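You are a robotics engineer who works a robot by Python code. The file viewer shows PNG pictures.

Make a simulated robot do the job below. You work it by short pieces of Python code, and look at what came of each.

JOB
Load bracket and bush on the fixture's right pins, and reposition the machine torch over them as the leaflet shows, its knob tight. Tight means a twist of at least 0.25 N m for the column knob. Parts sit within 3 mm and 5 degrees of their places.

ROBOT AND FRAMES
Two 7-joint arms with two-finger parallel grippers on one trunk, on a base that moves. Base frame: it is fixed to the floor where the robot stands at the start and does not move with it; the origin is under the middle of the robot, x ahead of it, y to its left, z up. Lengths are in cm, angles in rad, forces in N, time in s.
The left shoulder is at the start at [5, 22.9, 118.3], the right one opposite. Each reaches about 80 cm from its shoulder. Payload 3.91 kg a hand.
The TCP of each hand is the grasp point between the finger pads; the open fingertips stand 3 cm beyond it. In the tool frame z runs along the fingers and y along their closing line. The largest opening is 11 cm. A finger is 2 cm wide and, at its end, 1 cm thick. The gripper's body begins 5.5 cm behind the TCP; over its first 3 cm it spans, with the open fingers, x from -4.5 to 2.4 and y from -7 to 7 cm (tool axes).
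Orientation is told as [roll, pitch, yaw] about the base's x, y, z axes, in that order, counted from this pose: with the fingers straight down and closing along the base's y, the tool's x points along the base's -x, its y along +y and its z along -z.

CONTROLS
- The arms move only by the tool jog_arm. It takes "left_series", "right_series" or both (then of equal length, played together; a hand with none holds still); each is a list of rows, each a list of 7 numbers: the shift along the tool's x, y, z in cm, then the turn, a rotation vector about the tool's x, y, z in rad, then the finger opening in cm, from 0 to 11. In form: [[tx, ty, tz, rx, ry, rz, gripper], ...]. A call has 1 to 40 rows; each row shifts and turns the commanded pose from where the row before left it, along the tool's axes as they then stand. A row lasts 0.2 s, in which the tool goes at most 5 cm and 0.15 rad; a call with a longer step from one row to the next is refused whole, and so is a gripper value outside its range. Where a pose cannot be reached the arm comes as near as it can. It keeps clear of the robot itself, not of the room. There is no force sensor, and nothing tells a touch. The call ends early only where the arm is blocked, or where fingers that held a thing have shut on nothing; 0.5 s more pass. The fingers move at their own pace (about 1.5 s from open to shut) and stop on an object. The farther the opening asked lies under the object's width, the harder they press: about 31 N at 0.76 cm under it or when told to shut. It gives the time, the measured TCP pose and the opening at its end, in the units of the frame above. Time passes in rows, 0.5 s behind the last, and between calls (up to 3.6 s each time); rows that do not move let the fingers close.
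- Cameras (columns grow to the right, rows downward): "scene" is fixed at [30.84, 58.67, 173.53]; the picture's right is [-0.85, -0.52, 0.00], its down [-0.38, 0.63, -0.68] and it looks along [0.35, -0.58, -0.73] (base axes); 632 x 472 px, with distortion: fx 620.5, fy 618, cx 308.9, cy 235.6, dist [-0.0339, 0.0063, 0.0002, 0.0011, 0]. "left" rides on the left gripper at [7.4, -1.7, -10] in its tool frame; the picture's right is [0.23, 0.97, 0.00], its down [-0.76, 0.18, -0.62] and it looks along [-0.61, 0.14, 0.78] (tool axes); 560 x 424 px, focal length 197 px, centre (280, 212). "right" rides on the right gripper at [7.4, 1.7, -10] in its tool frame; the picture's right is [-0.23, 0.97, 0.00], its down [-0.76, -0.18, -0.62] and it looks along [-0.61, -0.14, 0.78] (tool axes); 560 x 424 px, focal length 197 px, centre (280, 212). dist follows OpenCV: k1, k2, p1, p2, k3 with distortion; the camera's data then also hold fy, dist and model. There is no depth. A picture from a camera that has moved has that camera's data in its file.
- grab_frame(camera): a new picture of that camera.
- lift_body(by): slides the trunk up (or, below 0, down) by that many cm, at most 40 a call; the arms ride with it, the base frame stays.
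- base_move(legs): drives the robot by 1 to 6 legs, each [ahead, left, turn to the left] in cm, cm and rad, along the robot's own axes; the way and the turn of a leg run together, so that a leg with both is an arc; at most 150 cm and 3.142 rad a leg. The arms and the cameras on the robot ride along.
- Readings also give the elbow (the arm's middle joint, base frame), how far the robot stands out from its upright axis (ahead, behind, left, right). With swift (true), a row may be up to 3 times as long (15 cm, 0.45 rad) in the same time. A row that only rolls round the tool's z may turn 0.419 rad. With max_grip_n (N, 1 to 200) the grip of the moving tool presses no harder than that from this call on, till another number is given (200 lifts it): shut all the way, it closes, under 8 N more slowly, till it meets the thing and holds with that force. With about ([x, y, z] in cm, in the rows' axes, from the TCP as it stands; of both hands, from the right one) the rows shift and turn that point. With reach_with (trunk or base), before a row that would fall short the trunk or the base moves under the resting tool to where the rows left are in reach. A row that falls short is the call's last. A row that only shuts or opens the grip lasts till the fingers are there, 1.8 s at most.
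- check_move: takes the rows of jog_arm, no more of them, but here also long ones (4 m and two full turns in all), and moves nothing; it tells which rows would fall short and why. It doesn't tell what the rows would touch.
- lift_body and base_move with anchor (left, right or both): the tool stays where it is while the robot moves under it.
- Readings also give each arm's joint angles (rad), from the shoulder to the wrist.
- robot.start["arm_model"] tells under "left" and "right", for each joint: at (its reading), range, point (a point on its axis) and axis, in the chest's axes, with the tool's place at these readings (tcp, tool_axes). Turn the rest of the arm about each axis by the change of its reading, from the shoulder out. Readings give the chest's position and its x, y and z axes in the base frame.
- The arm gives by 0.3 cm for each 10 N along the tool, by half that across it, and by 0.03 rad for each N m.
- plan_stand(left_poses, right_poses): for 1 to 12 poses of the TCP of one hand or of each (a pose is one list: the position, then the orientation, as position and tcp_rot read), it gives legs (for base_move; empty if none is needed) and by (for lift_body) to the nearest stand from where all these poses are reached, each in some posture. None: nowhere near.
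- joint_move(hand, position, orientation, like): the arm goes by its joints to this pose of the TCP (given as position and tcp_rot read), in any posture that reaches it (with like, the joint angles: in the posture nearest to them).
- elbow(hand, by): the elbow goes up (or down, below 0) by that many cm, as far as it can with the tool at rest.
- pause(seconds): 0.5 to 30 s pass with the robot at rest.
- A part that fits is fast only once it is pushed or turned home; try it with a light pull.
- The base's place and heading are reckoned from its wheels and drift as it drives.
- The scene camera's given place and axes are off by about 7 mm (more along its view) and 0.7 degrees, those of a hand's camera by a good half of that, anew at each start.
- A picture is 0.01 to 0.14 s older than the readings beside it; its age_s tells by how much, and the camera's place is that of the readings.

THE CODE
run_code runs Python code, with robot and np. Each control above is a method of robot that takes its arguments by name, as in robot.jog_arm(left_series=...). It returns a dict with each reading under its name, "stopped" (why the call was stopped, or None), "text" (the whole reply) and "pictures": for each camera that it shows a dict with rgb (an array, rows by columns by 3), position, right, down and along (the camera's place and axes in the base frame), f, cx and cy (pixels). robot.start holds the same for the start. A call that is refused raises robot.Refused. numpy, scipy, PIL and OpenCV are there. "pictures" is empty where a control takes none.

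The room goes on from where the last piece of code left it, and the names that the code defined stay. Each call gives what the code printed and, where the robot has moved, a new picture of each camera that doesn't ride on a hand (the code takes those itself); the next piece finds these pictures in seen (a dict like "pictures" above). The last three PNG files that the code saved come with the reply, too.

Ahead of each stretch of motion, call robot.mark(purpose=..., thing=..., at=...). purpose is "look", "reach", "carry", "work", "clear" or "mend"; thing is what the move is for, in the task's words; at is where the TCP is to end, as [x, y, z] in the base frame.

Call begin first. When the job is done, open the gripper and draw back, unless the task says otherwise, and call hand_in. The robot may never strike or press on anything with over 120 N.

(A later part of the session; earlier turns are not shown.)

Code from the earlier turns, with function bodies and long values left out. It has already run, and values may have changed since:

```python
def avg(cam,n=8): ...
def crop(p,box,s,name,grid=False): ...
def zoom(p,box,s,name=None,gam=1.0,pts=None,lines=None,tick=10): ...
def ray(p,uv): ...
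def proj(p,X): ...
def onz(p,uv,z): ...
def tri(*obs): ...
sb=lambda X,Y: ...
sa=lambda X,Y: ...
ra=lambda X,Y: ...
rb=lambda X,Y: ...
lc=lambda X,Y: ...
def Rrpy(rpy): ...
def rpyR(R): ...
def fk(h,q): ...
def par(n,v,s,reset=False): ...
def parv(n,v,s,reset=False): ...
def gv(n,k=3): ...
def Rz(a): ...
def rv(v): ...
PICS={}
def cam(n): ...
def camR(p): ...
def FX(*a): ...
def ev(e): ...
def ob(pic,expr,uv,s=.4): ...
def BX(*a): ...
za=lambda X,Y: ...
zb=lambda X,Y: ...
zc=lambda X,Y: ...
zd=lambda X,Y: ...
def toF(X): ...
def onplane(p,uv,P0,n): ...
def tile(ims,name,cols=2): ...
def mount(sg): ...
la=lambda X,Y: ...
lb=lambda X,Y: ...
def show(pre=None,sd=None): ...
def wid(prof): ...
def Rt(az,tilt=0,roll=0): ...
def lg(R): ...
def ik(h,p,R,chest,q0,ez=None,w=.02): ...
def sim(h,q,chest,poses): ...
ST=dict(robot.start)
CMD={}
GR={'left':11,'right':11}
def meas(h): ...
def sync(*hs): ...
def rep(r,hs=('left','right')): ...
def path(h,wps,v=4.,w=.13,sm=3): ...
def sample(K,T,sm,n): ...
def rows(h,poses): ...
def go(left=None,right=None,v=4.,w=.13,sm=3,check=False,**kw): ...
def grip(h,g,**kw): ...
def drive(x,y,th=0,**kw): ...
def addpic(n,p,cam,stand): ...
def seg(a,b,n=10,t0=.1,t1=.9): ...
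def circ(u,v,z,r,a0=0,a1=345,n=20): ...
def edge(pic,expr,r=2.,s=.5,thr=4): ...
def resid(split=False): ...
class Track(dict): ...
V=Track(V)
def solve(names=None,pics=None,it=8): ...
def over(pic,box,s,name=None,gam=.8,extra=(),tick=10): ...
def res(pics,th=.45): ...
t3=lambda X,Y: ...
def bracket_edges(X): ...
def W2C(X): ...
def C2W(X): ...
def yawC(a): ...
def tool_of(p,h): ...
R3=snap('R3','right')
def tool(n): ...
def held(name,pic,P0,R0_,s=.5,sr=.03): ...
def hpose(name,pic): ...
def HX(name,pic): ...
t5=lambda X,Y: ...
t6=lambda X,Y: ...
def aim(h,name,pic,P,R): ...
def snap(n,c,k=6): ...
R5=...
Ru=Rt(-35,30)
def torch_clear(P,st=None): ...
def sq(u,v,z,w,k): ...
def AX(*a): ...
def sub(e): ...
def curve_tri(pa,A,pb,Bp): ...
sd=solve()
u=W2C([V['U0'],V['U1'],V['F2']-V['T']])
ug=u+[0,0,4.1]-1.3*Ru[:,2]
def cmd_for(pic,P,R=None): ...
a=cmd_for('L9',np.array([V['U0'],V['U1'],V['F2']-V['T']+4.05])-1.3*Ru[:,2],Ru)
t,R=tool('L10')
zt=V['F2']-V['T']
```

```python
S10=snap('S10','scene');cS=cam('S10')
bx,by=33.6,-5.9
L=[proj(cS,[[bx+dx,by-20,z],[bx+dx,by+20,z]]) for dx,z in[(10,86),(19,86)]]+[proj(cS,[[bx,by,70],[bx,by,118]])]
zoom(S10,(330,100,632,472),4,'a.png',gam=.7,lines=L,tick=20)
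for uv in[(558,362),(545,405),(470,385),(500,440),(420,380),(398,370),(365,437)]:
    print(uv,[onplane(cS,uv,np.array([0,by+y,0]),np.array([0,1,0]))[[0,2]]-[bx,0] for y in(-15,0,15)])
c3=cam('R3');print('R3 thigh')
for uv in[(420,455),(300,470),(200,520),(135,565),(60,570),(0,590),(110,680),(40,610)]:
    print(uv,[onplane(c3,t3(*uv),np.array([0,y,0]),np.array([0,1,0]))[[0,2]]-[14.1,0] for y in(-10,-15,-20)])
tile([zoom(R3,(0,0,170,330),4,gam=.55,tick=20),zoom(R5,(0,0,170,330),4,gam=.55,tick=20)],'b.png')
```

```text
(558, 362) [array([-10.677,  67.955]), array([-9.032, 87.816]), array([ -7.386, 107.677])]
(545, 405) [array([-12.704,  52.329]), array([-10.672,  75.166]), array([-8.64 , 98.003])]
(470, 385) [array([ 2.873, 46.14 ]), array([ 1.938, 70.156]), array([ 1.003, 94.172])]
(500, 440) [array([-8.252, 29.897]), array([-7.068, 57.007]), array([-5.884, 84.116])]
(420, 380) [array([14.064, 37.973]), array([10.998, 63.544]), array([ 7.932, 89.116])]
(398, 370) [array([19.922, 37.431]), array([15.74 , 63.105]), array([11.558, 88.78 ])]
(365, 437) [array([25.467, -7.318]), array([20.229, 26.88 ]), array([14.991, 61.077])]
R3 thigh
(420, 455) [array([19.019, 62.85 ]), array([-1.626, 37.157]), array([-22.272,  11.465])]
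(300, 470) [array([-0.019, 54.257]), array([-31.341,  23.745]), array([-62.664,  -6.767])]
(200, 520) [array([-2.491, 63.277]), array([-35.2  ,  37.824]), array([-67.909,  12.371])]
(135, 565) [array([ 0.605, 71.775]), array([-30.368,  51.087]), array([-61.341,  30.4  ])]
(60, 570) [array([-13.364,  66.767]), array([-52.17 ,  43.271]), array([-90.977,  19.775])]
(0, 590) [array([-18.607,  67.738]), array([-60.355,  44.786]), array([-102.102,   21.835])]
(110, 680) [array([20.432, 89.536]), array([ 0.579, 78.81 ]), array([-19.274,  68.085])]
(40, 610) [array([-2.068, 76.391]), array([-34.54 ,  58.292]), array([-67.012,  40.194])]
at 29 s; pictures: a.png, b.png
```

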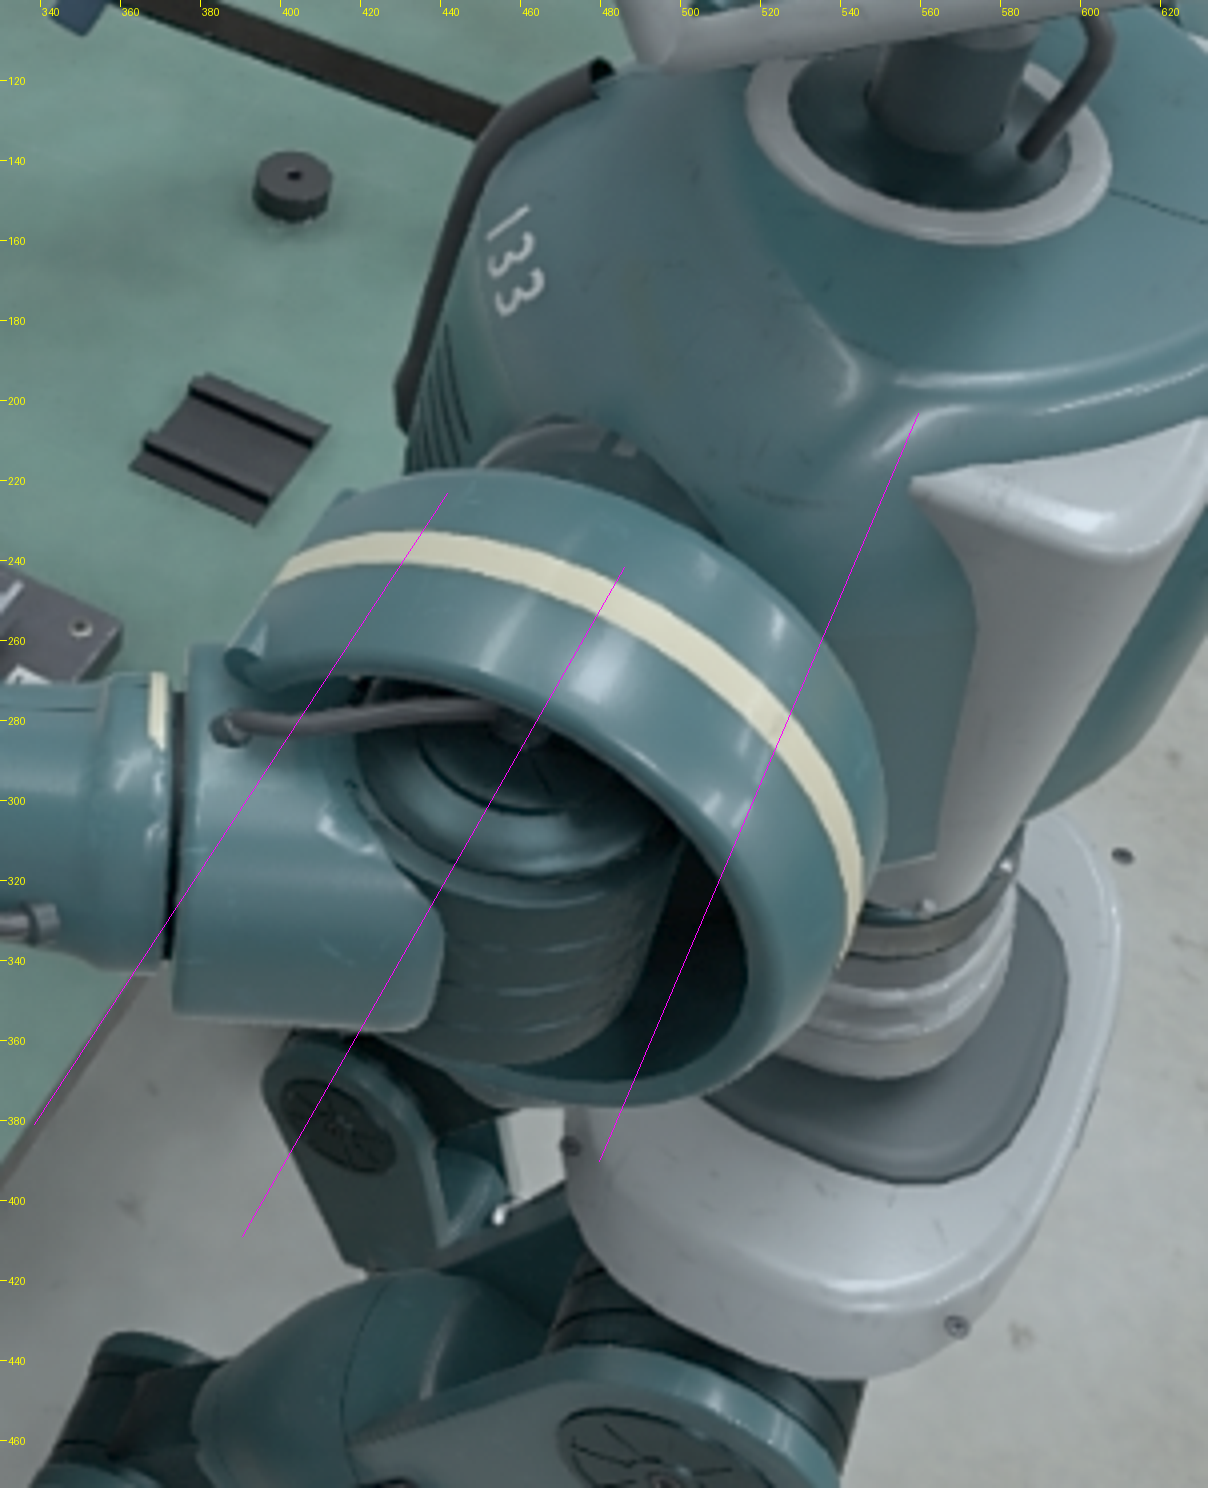

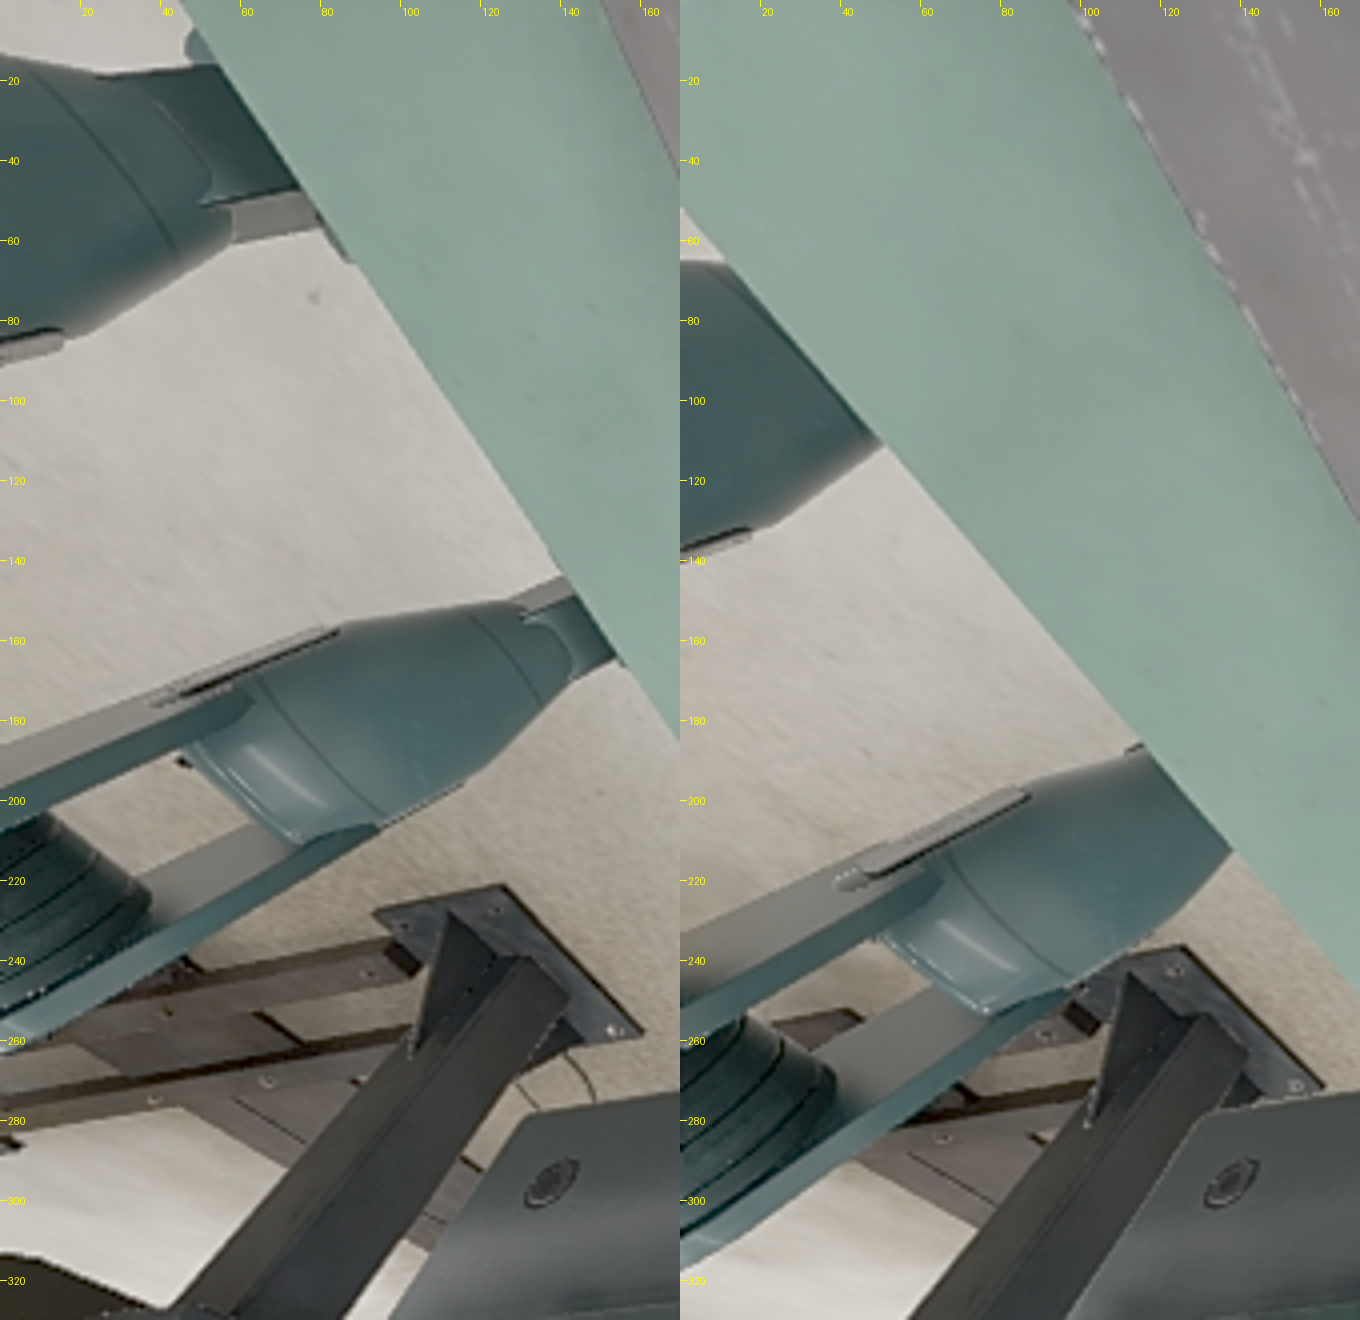

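```python
Ru=Rt(-80,35)
robot.mark(purpose='mend',thing='bush',at=[107,14.5,90])
c=CMD['left'][0]
go(left=[(c+[-2,.3,2.5],Rt(-45,31),3),([98,18,96],Ru,6.5)])
print(torch_clear(ST['left_elbow']))
L11=snap('L11','left');over('L11',(0,0,560,424),2,'a.png',extra=['circ(W0,W1,F2-T+uh,uo)','circ(W0,W1,F2-T,uo)'],tick=20)
```

```text
t 31.4 stopped None base [33.62, -5.81, -0.004] chest [33.6, -6.02, 118.38]
  left [97.94 18.08 96.1 ] [0.003, -0.609, -1.401] g 6.39 dev [-0.06  0.08  0.1 ] [ 0.002 -0.002 -0.003] 
     q [1.525, 0.52, -1.789, 0.658, 2.351, -1.253, -1.426] el [66.72, 30.45, 116.58]
(np.float64(11.268594814722563), np.float64(25.101125044674387))
at 31 s; pictures: scene, a.png
```

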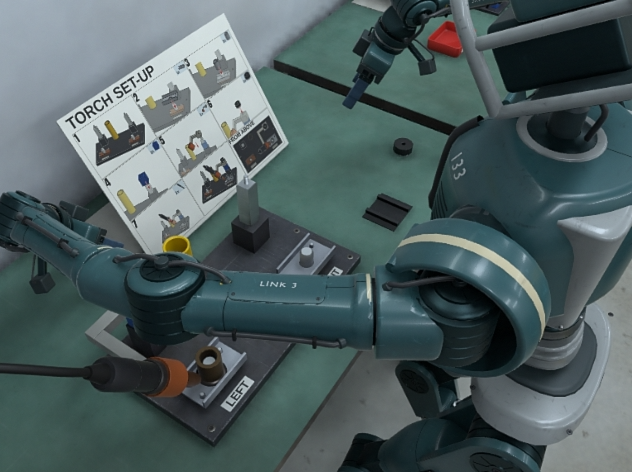

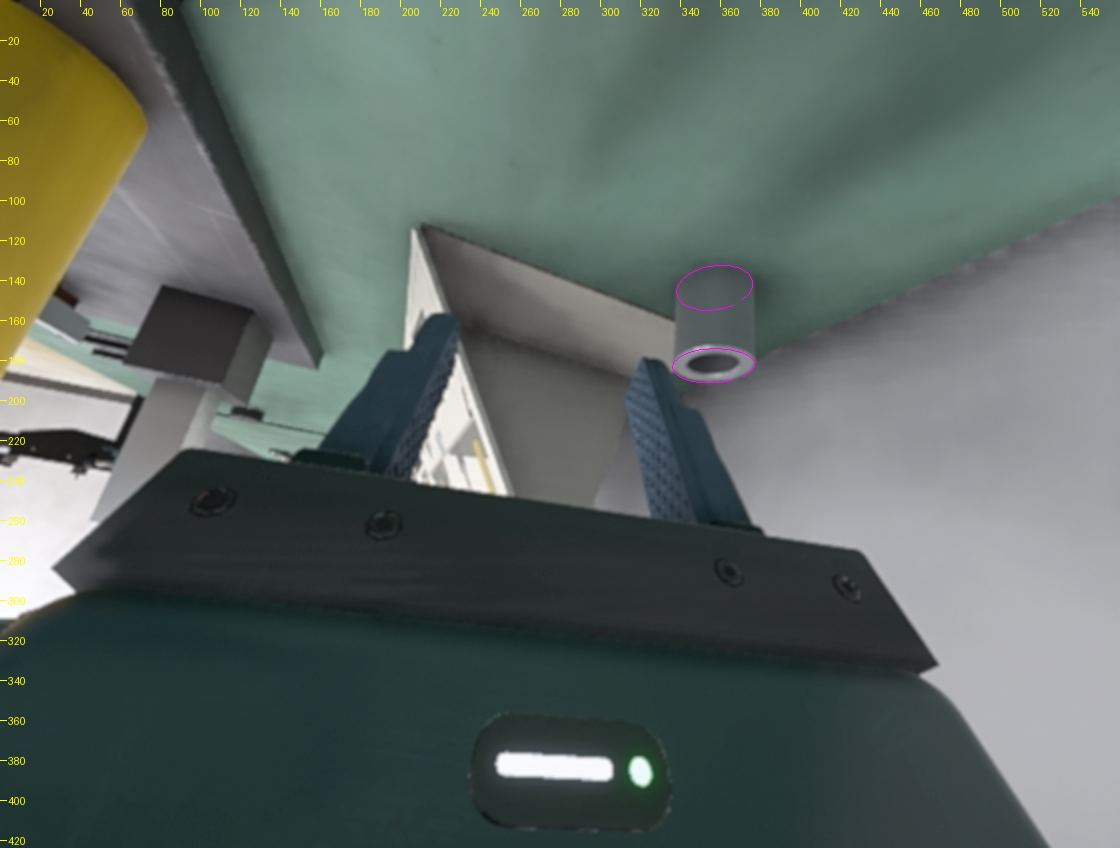

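```python
for e in ['circ(W0,W1,F2-T+uh,uo)','circ(W0,W1,F2-T+uh,ui)']: edge('L11',e,1.8)
solve();show(['W'])
drive(42.7,-6.3)
L12=snap('L12','left');over('L12',(0,0,560,424),2,'a.png',extra=['circ(W0,W1,F2-T+uh,uo)','circ(W0,W1,F2-T,uo)'],tick=20)
```

```text
W0=106.732  W1=14.619
t 35.6 stopped stopped in leg 1: the robot was blocked (the scanner: something stands in the base's way); the commanded pose is now the measured one base [41.01, -6.39, -0.001] chest [41.06, -6.28, 118.43]
  left [105.4   17.74  96.11] [0.002, -0.607, -1.399] g 6.39 dev [0. 0. 0.] [0. 0. 0.] 
     q [1.525, 0.52, -1.789, 0.658, 2.351, -1.251, -1.424] el [73.89, 30.25, 116.56]
  right [ 83.05 -32.55 106.2 ] [-0.002, -0.436, 0.261] g 6.93 dev [0. 0. 0.] [0. 0. 0.] 
     q [2.068, 1.248, -1.937, 2.241, -1.677, 1.232, -2.391] el [56.65, -57.92, 123.34]
at 36 s; pictures: scene, a.png
```

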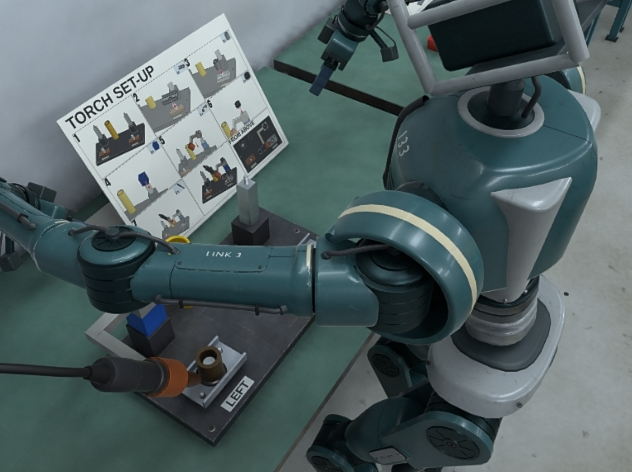

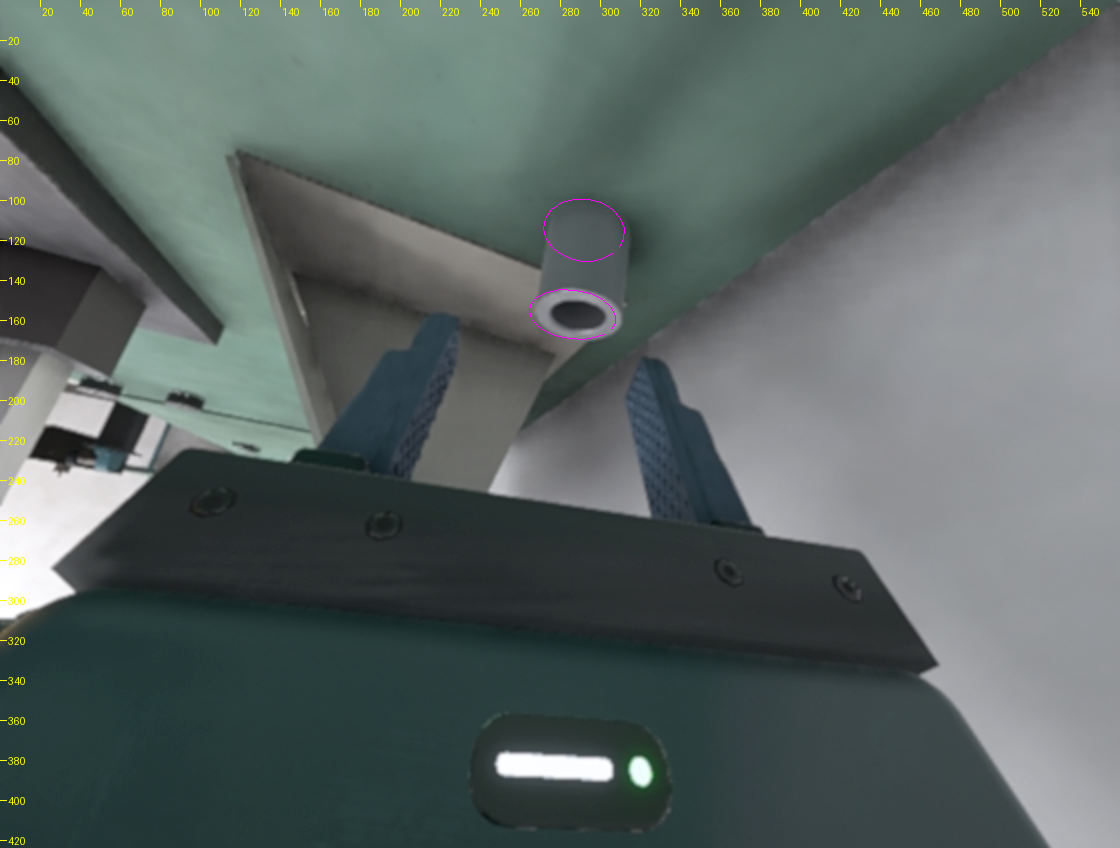

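```python
t2=lambda X,Y:(X/2,Y/2)
ob('L12','[W0,W1,F2-T+uh]',t2(578,316),1);ob('L12','FX(u1,v0,0)',t2(217,345),1);ob('L11','FX(u1,v0,0)',t2(317,368),1);solve()
for e in ['circ(W0,W1,F2-T+uh,uo)','circ(W0,W1,F2-T+uh,ui)']: edge('L12',e,1.8)
solve();show(['W','st']);res(['L11','L12'])
Ru=Rt(-68,35)
a=cmd_for('L12',np.array([V['W0'],V['W1'],V['F2']-V['T']+3.75]),Ru);print(a[0])
go(left=[(a[0]+[-.6,1.2,3],a[1],6.3),(a[0],a[1],6)],v=2)
print(torch_clear(ST['left_elbow']))
L13=snap('L13','left');over('L13',(180,100,380,260),6,'a.png',extra=['circ(W0,W1,F2-T+uh,uo)','circ(W0,W1,F2-T,uo)'])
```

```text
st0_0=-0.000  st0_1=0.000  st0_2=-0.000  st1_0=0.026  st1_1=0.250  st1_2=-0.001  st2_0=-0.148  st2_1=-0.050  st2_2=0.004  W0=106.905  W1=14.547  st3_0=-0.296  st3_1=-0.126  st3_2=0.004
L11 FX(u1,v0,0) [0.636 1.058]
[107.192  14.408  89.647]
t 37.2 stopped None base [41.01, -6.39, -0.001] chest [41.06, -6.28, 118.43]
  left [107.25  14.39  89.61] [-0.003, -0.606, -1.195] g 6.08 dev [ 0.06 -0.02 -0.04] [ 0.003  0.003 -0.005] 
     q [1.407, 0.445, -1.773, 0.642, 2.304, -1.019, -1.251] el [74.63, 28.1, 113.5]
(np.float64(12.719452724391706), np.float64(21.370161705771576))
at 37 s; pictures: scene, a.png
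```

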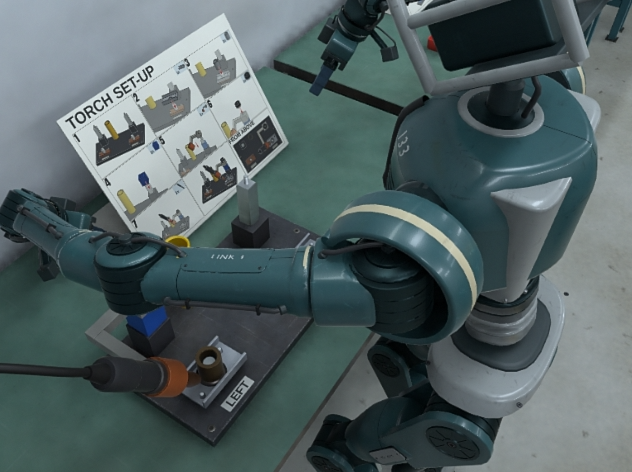

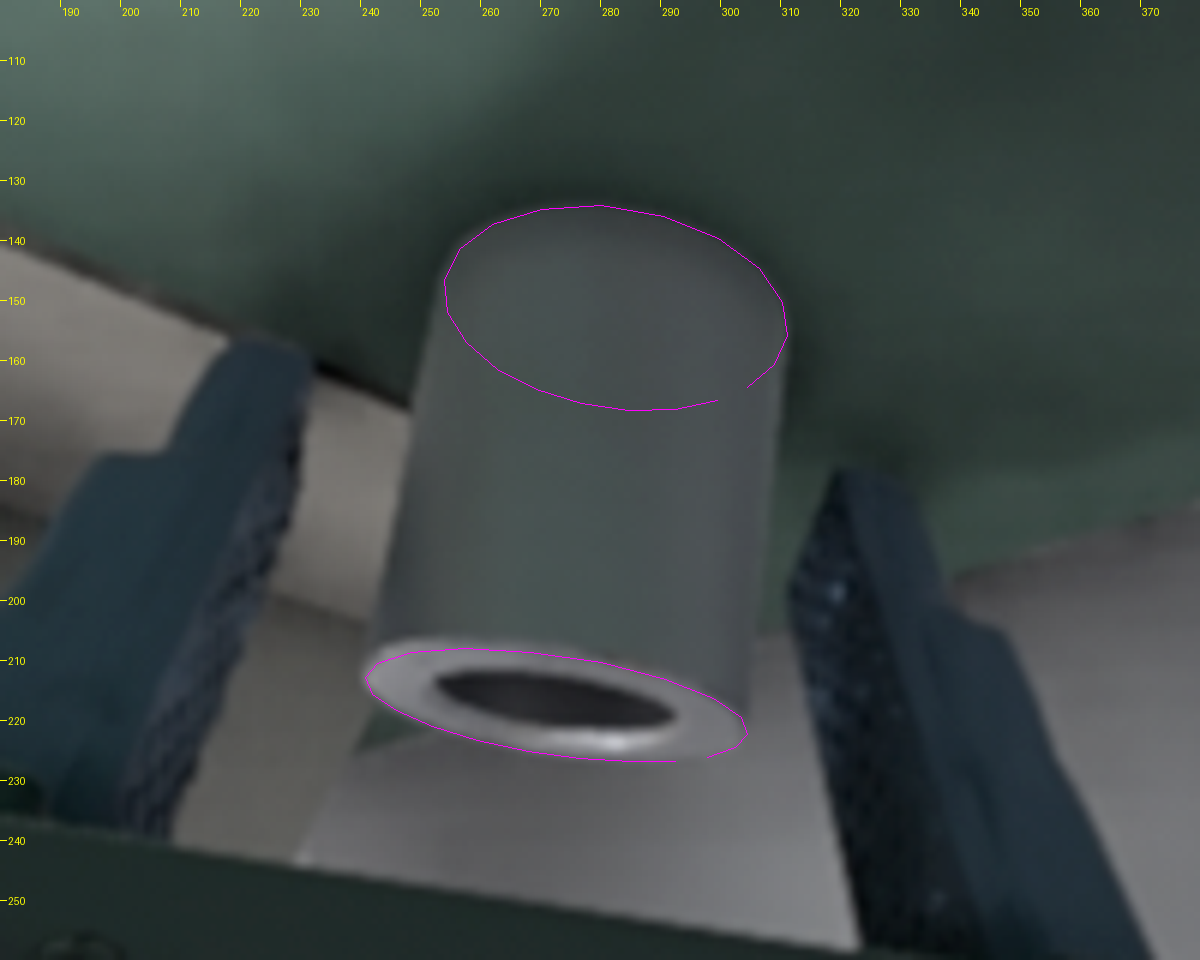

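```python
r=robot.jog_arm(left_series=[[0,0,0,0,0,0,3.0]],max_grip_n=15);GR['left']=3.0;rep(r,['left'])
L14=snap('L14','left');over('L14',(180,100,380,260),6,'a.png',extra=['circ(W0,W1,F2-T+uh,uo)','circ(W0,W1,F2-T,uo)'])
```

```text
t 38.8 stopped None base [41.01, -6.39, -0.001] chest [41.06, -6.28, 118.43]
  left [107.25  14.42  89.61] [-0.001, -0.606, -1.195] g 3.73 dev [ 0.06  0.01 -0.04] [ 0.004  0.001 -0.004] 
     q [1.407, 0.447, -1.775, 0.644, 2.302, -1.018, -1.25] el [74.72, 28.22, 113.32]
at 39 s; pictures: scene, a.png
```

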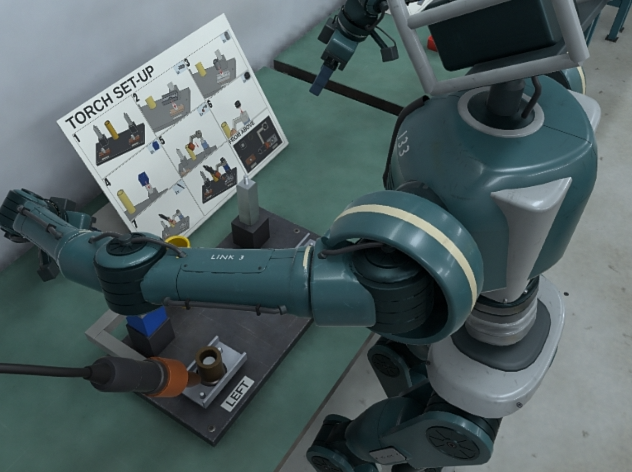

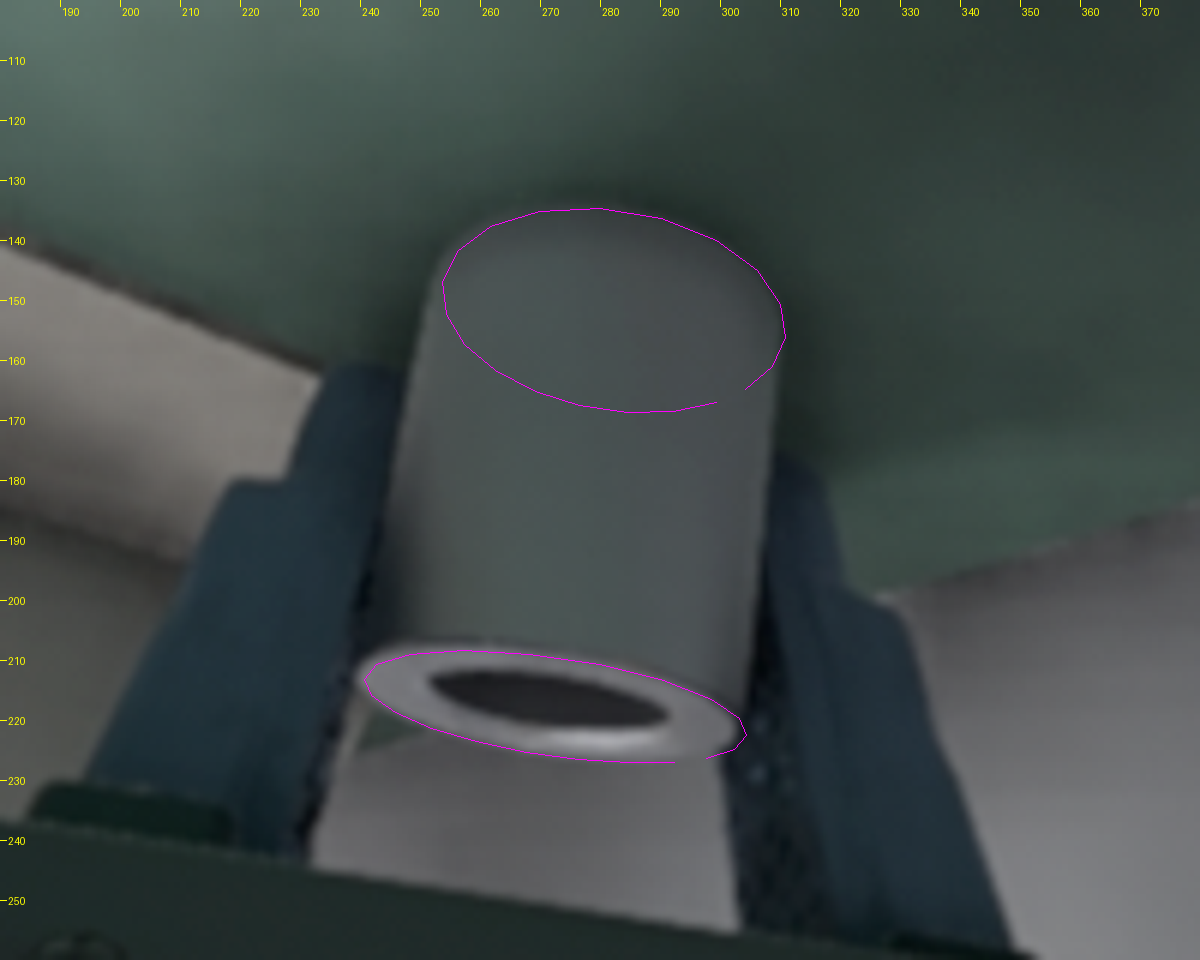

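```python
for e in ['circ(W0,W1,F2-T+uh,uo,20,200)','circ(W0,W1,F2-T+uh,ui)']: edge('L13',e,2)
solve();held('HU','L14',np.array([V['W0'],V['W1'],V['F2']-V['T']]),np.eye(3),.15,.012)
f=W2C(gv('F'))
robot.mark(purpose='carry',thing='bush',at=[f[0],f[1],93.2])
go(left=[([107,14.8,93],None),([106.5,16.5,100],None)],v=3)
print(torch_clear(ST['left_elbow']))
drive(27,-6.3)
L15=snap('L15','left');over('L15',(0,0,560,424),2,'a.png',extra=['HX("HU","L15")(circ(0,0,uh,uo))','HX("HU","L15")(circ(0,0,0,uo))'],tick=20)
R15=snap('R15','right');zoom(R15,(280,0,560,424),3,'b.png',tick=20)
```

```text
t 40.3 stopped None base [41.01, -6.39, -0.001] chest [41.07, -6.27, 118.46]
  left [106.69  16.5   99.95] [-0.003, -0.606, -1.195] g 3.73 dev [ 0.19  0.   -0.05] [ 0.003  0.003 -0.005] 
     q [1.613, 0.576, -1.798, 0.829, 2.279, -1.126, -1.112] el [73.12, 31.8, 119.14]
(np.float64(11.931318255759003), np.float64(28.097888237062225))
t 41.9 stopped None base [27.61, -6.14, -0.004] chest [27.12, -6.19, 118.36]
  left [ 92.68  16.62 100.08] [-0.002, -0.608, -1.193] g 3.73 dev [0. 0. 0.] [0. 0. 0.] 
     q [1.613, 0.574, -1.798, 0.826, 2.279, -1.127, -1.114] el [59.19, 32.2, 119.07]
  right [ 69.14 -32.31 106.17] [-0.002, -0.436, 0.261] g 6.93 dev [0. 0. 0.] [0. 0. 0.] 
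     q [2.068, 1.25, -1.937, 2.241, -1.679, 1.232, -2.391] el [42.91, -57.77, 123.21]
at 42 s; pictures: scene, a.png, b.png
```

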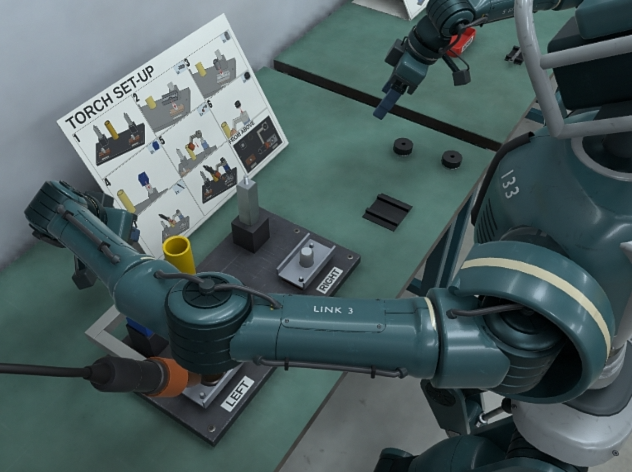

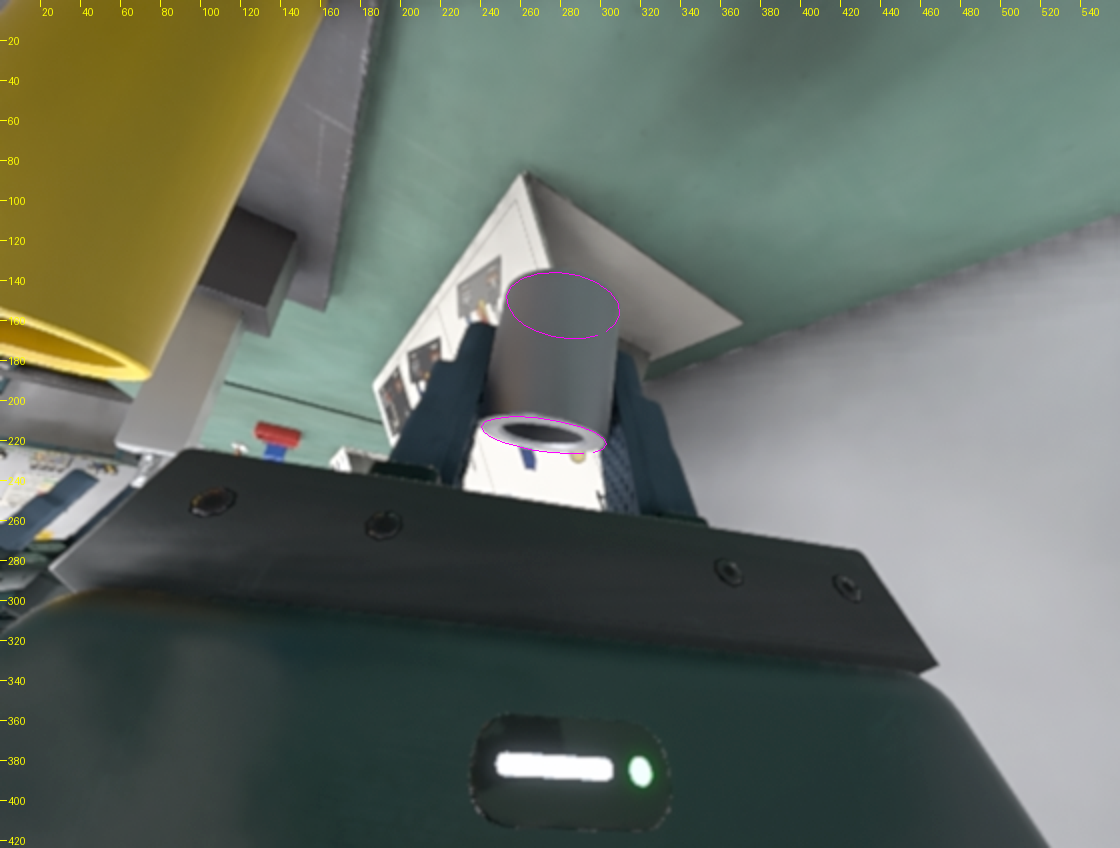

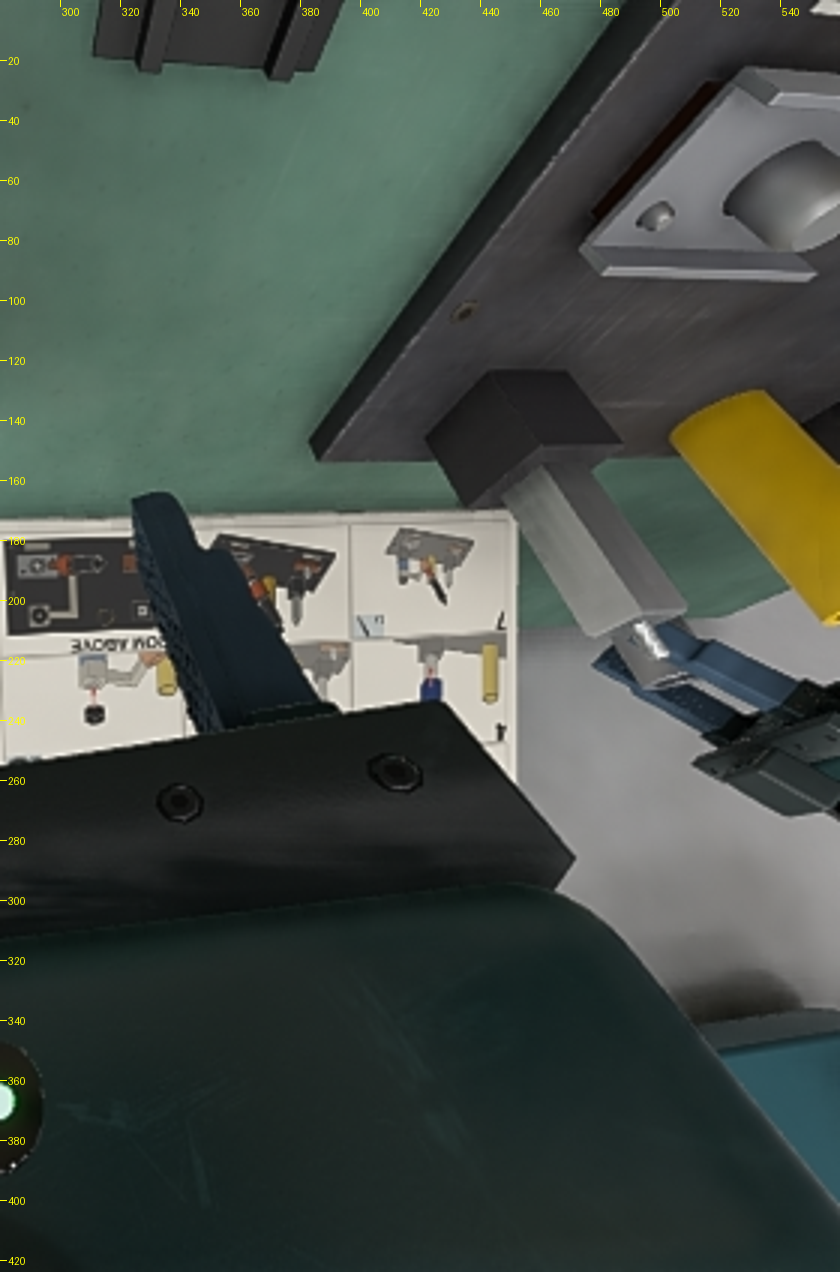

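```python
tb=lambda X,Y:(280+X/3,Y/3)
for e,uv in [('FX(scu,v0+si,0.1)',(464,312)),('FX(u1,v0,0)',(318,461)),('FX(cu+bw,-bw,0)',(425,437)),('FX(cu-bw,bw,bh)',(624,443)),('FX(cu-bw,bw,0)',(567,371)),('FX(cu-pw,pw,ph)',(688,611)),('FX(cu+pw,-pw,ph)',(592,637)),('FX(bru,-brv,1.5+brh)',(603,277)),('FX(bru,brv,1.5+brh)',(809,282))]: ob('R15',e,tb(*uv),.8)
ob('L15','FX(u1,v0,0)',t2(324,311),1);solve();res(['R15','L15']);show(['st'])
f=W2C(gv('F'));Rp=Rt(yawC(V['Fa']),35)
go(left=[([92,16.6,110],None),([78,9,110],Rt(-35,35)),([f[0],f[1],102],Rp),([f[0],f[1],97.3],Rp,None,2)])
L16=snap('L16','left');R16=snap('R16','right');S16=snap('S16','scene')
def cyl(X,r,z0,z1,pic,k,n=10,u=0,v=0):
    o=X(u,v,0);R=np.c_[X(u+1,v,0)-o,X(u,v+1,0)-o];c=(PICS[pic]['p']['position']-o)@R;a=np.arctan2(c[1],c[0])+k*np.arccos(r/np.linalg.norm(c))
    return X(seg([u+r*np.cos(a),v+r*np.sin(a),z0],[u+r*np.cos(a),v+r*np.sin(a),z1],n))
def FB(a): return FX(np.array(a)+[0,0,1.5])
ex=['HX("HU","L16")(circ(0,0,uh,uo))','HX("HU","L16")(circ(0,0,0,uo))','FX(circ(0,0,pinh,prt))']+bracket_edges('FB')
over('L16',(170,40,390,260),5,'a.png',extra=ex);tile([over('R16',(460,20,560,150),7,extra=ex),over('S16',(260,190,360,310),8,extra=ex)],'b.png')
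```

```text
R15 FX(scu,v0+si,0.1) [0.924 0.237]
R15 FX(cu+pw,-pw,ph) [-1.381  0.149]
R15 FX(bru,-brv,1.5+brh) [-0.186 -1.163]
L15 FX(u1,v0,0) [0.973 0.482]
st0_0=-0.000  st0_1=0.000  st0_2=-0.000  st1_0=0.040  st1_1=0.262  st1_2=-0.001  st2_0=-0.132  st2_1=-0.019  st2_2=0.004  st3_0=-0.282  st3_1=0.003  st3_2=0.004  st4_0=-0.307  st4_1=-0.202  st4_2=0.003
t 45.5 stopped None base [27.56, -6.14, -0.004] chest [27.35, -6.13, 118.51]
  left [68.28 -1.12 97.15] [-0.005, -0.607, -0.032] g 3.73 dev [-0.    0.04 -0.15] [-0.004  0.004 -0.004] 
     q [2.004, 0.279, -2.185, 2.203, 0.995, -1.15, 2.075] el [60.22, 23.56, 129.78]
at 46 s; pictures: scene, a.png, b.png
```

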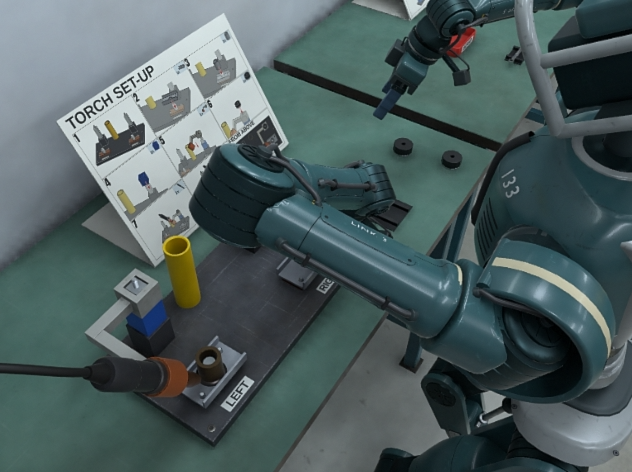

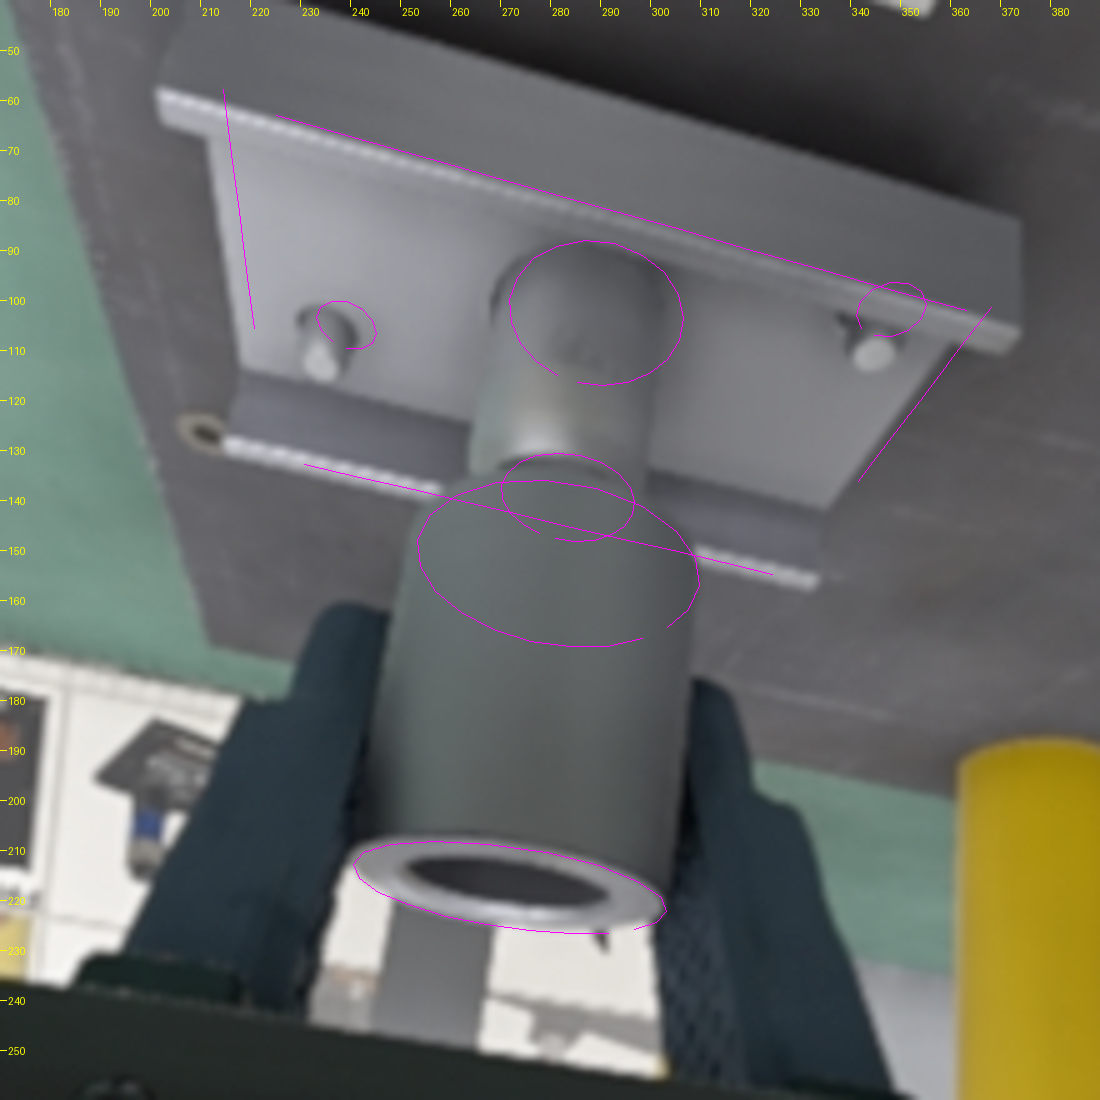

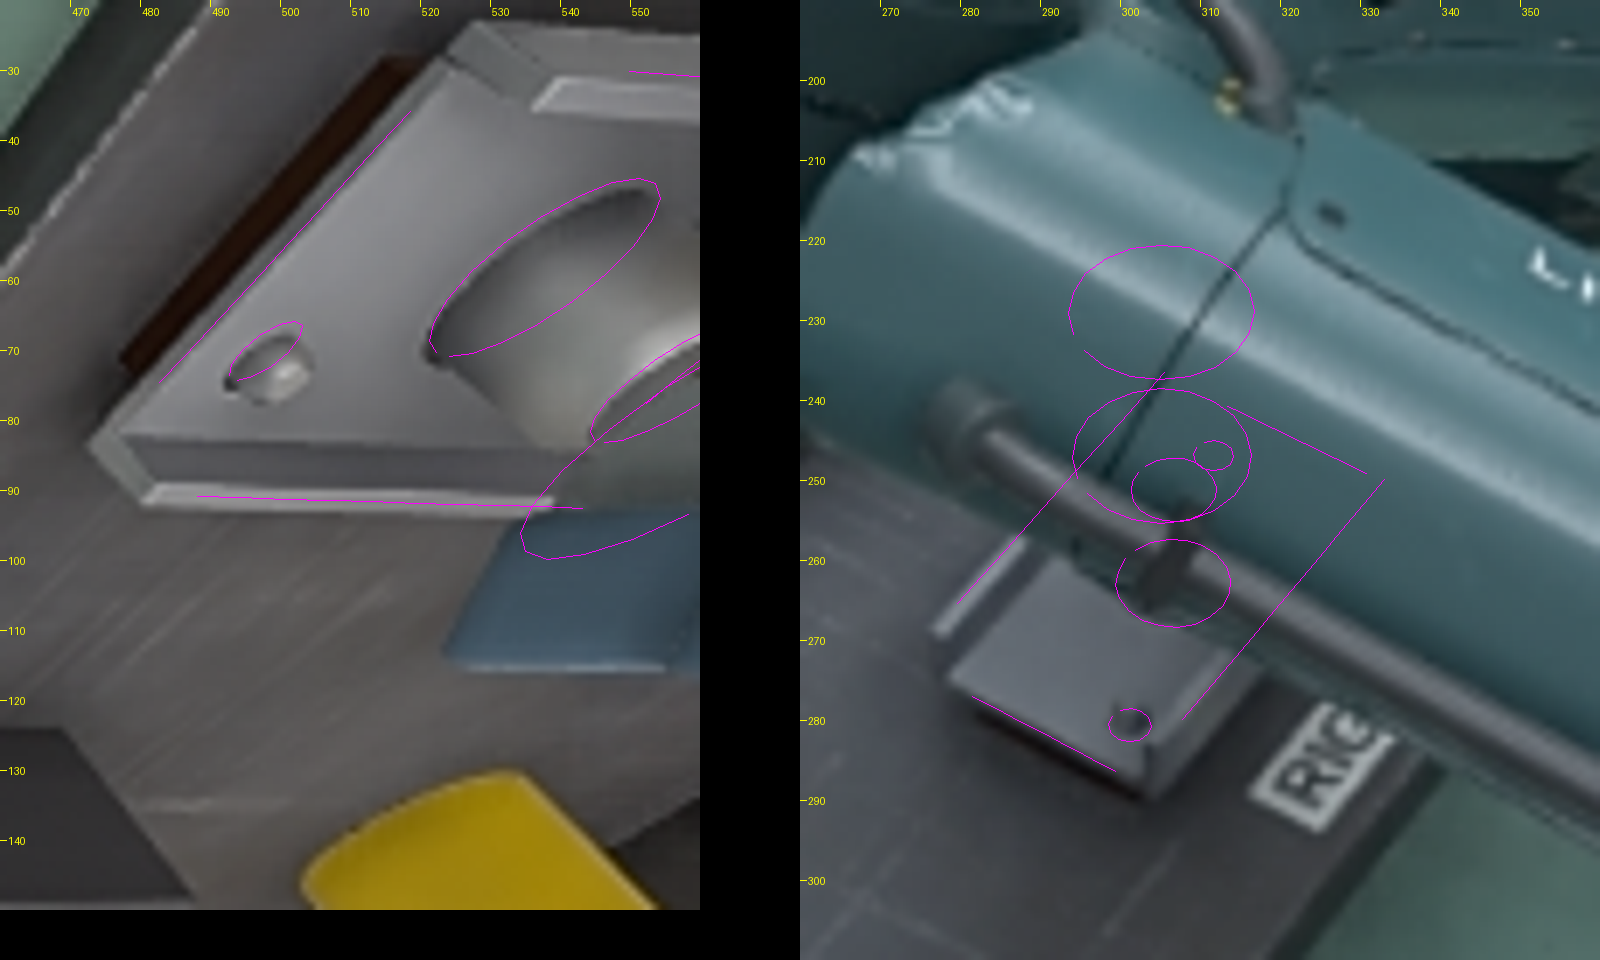

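```python
def loose(n,s=.2,r=.003): parv(n+'_t',[0,0,0],s);parv(n+'_r',[0,0,0],r)
loose('L16');parv('Q',[0,0,1.52],[.05,.05,.08]);par('Qa',0,.01)
def FB(*a): return FX(np.array(a,float).reshape(-1,3).squeeze()@Rz(V['Qa']).T+gv('Q'))
tc=lambda X,Y:(170+X/5,40+Y/5)
for e,uv in [('FX(pbu,pbv,sph)',(321,364)),('FX(pau,pav,sph)',(874,353)),('FX(scu,v0+si,0.1)',(206,433)),('FX(u1,v0,0)',(210,646)),('FB(-bru,-brv,brh)',(156,87)),('FB(-bru,brv,brh)',(1022,329)),('FB(bru,brv,brh)',(812,591))]: ob('L16',e,tc(*uv),.5)
solve()
H='HX("HU","L16")'
for k in range(2):
    for e in [H+'(circ(0,0,uh,ui))',H+'(circ(0,0,uh,uo,30,200))',f'cyl({H},uo,0,1.2,"L16",1,6)',f'cyl({H},uo,0,4,"L16",-1)','cyl(FX,pr,1.8,3.9,"L16",1,6)','cyl(FX,pr,1.8,3.9,"L16",-1,6)','FX(circ(0,0,pinh,prt,130,230,8))','FB(seg([-bru,-brv,brh],[-bru,brv,brh]))','FB(seg([-1,brv,0],[2.3,brv,0]))','FB(seg([-1,-brv,0],[2.3,-brv,0]))','FX(seg([cu-pw,pw,13],[cu-pw,pw,9],5))']: edge('L16',e,1.8,thr=2.5)
    sd=solve()
res(['L16']);show(['HU','Q','pr','u','st4','L16'],sd)
o,R=hpose('HU','L16');print(toF(o),R[:,2])
over('L16',(170,40,390,260),5,'a.png',extra=[H+'(circ(0,0,0,uo))'])
```

```text
L16 FB(-bru,brv,brh) [0.953 0.25 ]
L16 cyl(HX("HU","L16"),uo,0,4,"L16",-1) 10 0.24 0.44
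L16 cyl(FX,pr,1.8,3.9,"L16",1,6) 4 0.05 0.8
L16 FX(circ(0,0,pinh,prt,130,230,8)) 8 0.12 0.54
u0=-6.451(0.020)  u1=16.408(0.050)  pr=1.217(0.013)  prt=0.904(0.005)  uh=4.461(0.044)  uo=1.900(0.009)  ui=1.209(0.007)  HU_t0=2.093(0.067)  HU_t1=0.067(0.026)  HU_t2=3.119(0.081)  HU_r0=0.036(0.005)  HU_r1=0.011(0.005)  HU_r2=-0.001(0.012)  st4_0=-0.277(0.151)  st4_1=-0.110(0.205)  st4_2=0.003(0.004)  L16_t0=-0.007(0.106)  L16_t1=0.116(0.126)  L16_t2=-0.046(0.062)  L16_r0=0.000(0.002)  L16_r1=0.000(0.003)  L16_r2=0.000(0.002)  Q0=-0.005(0.040)  Q1=-0.038(0.015)  Q2=1.565(0.045)  Qa=0.001(0.003)
[0.13  0.221 5.425] [ 0.038 -0.     0.999]
at 46 s; pictures: a.png
```

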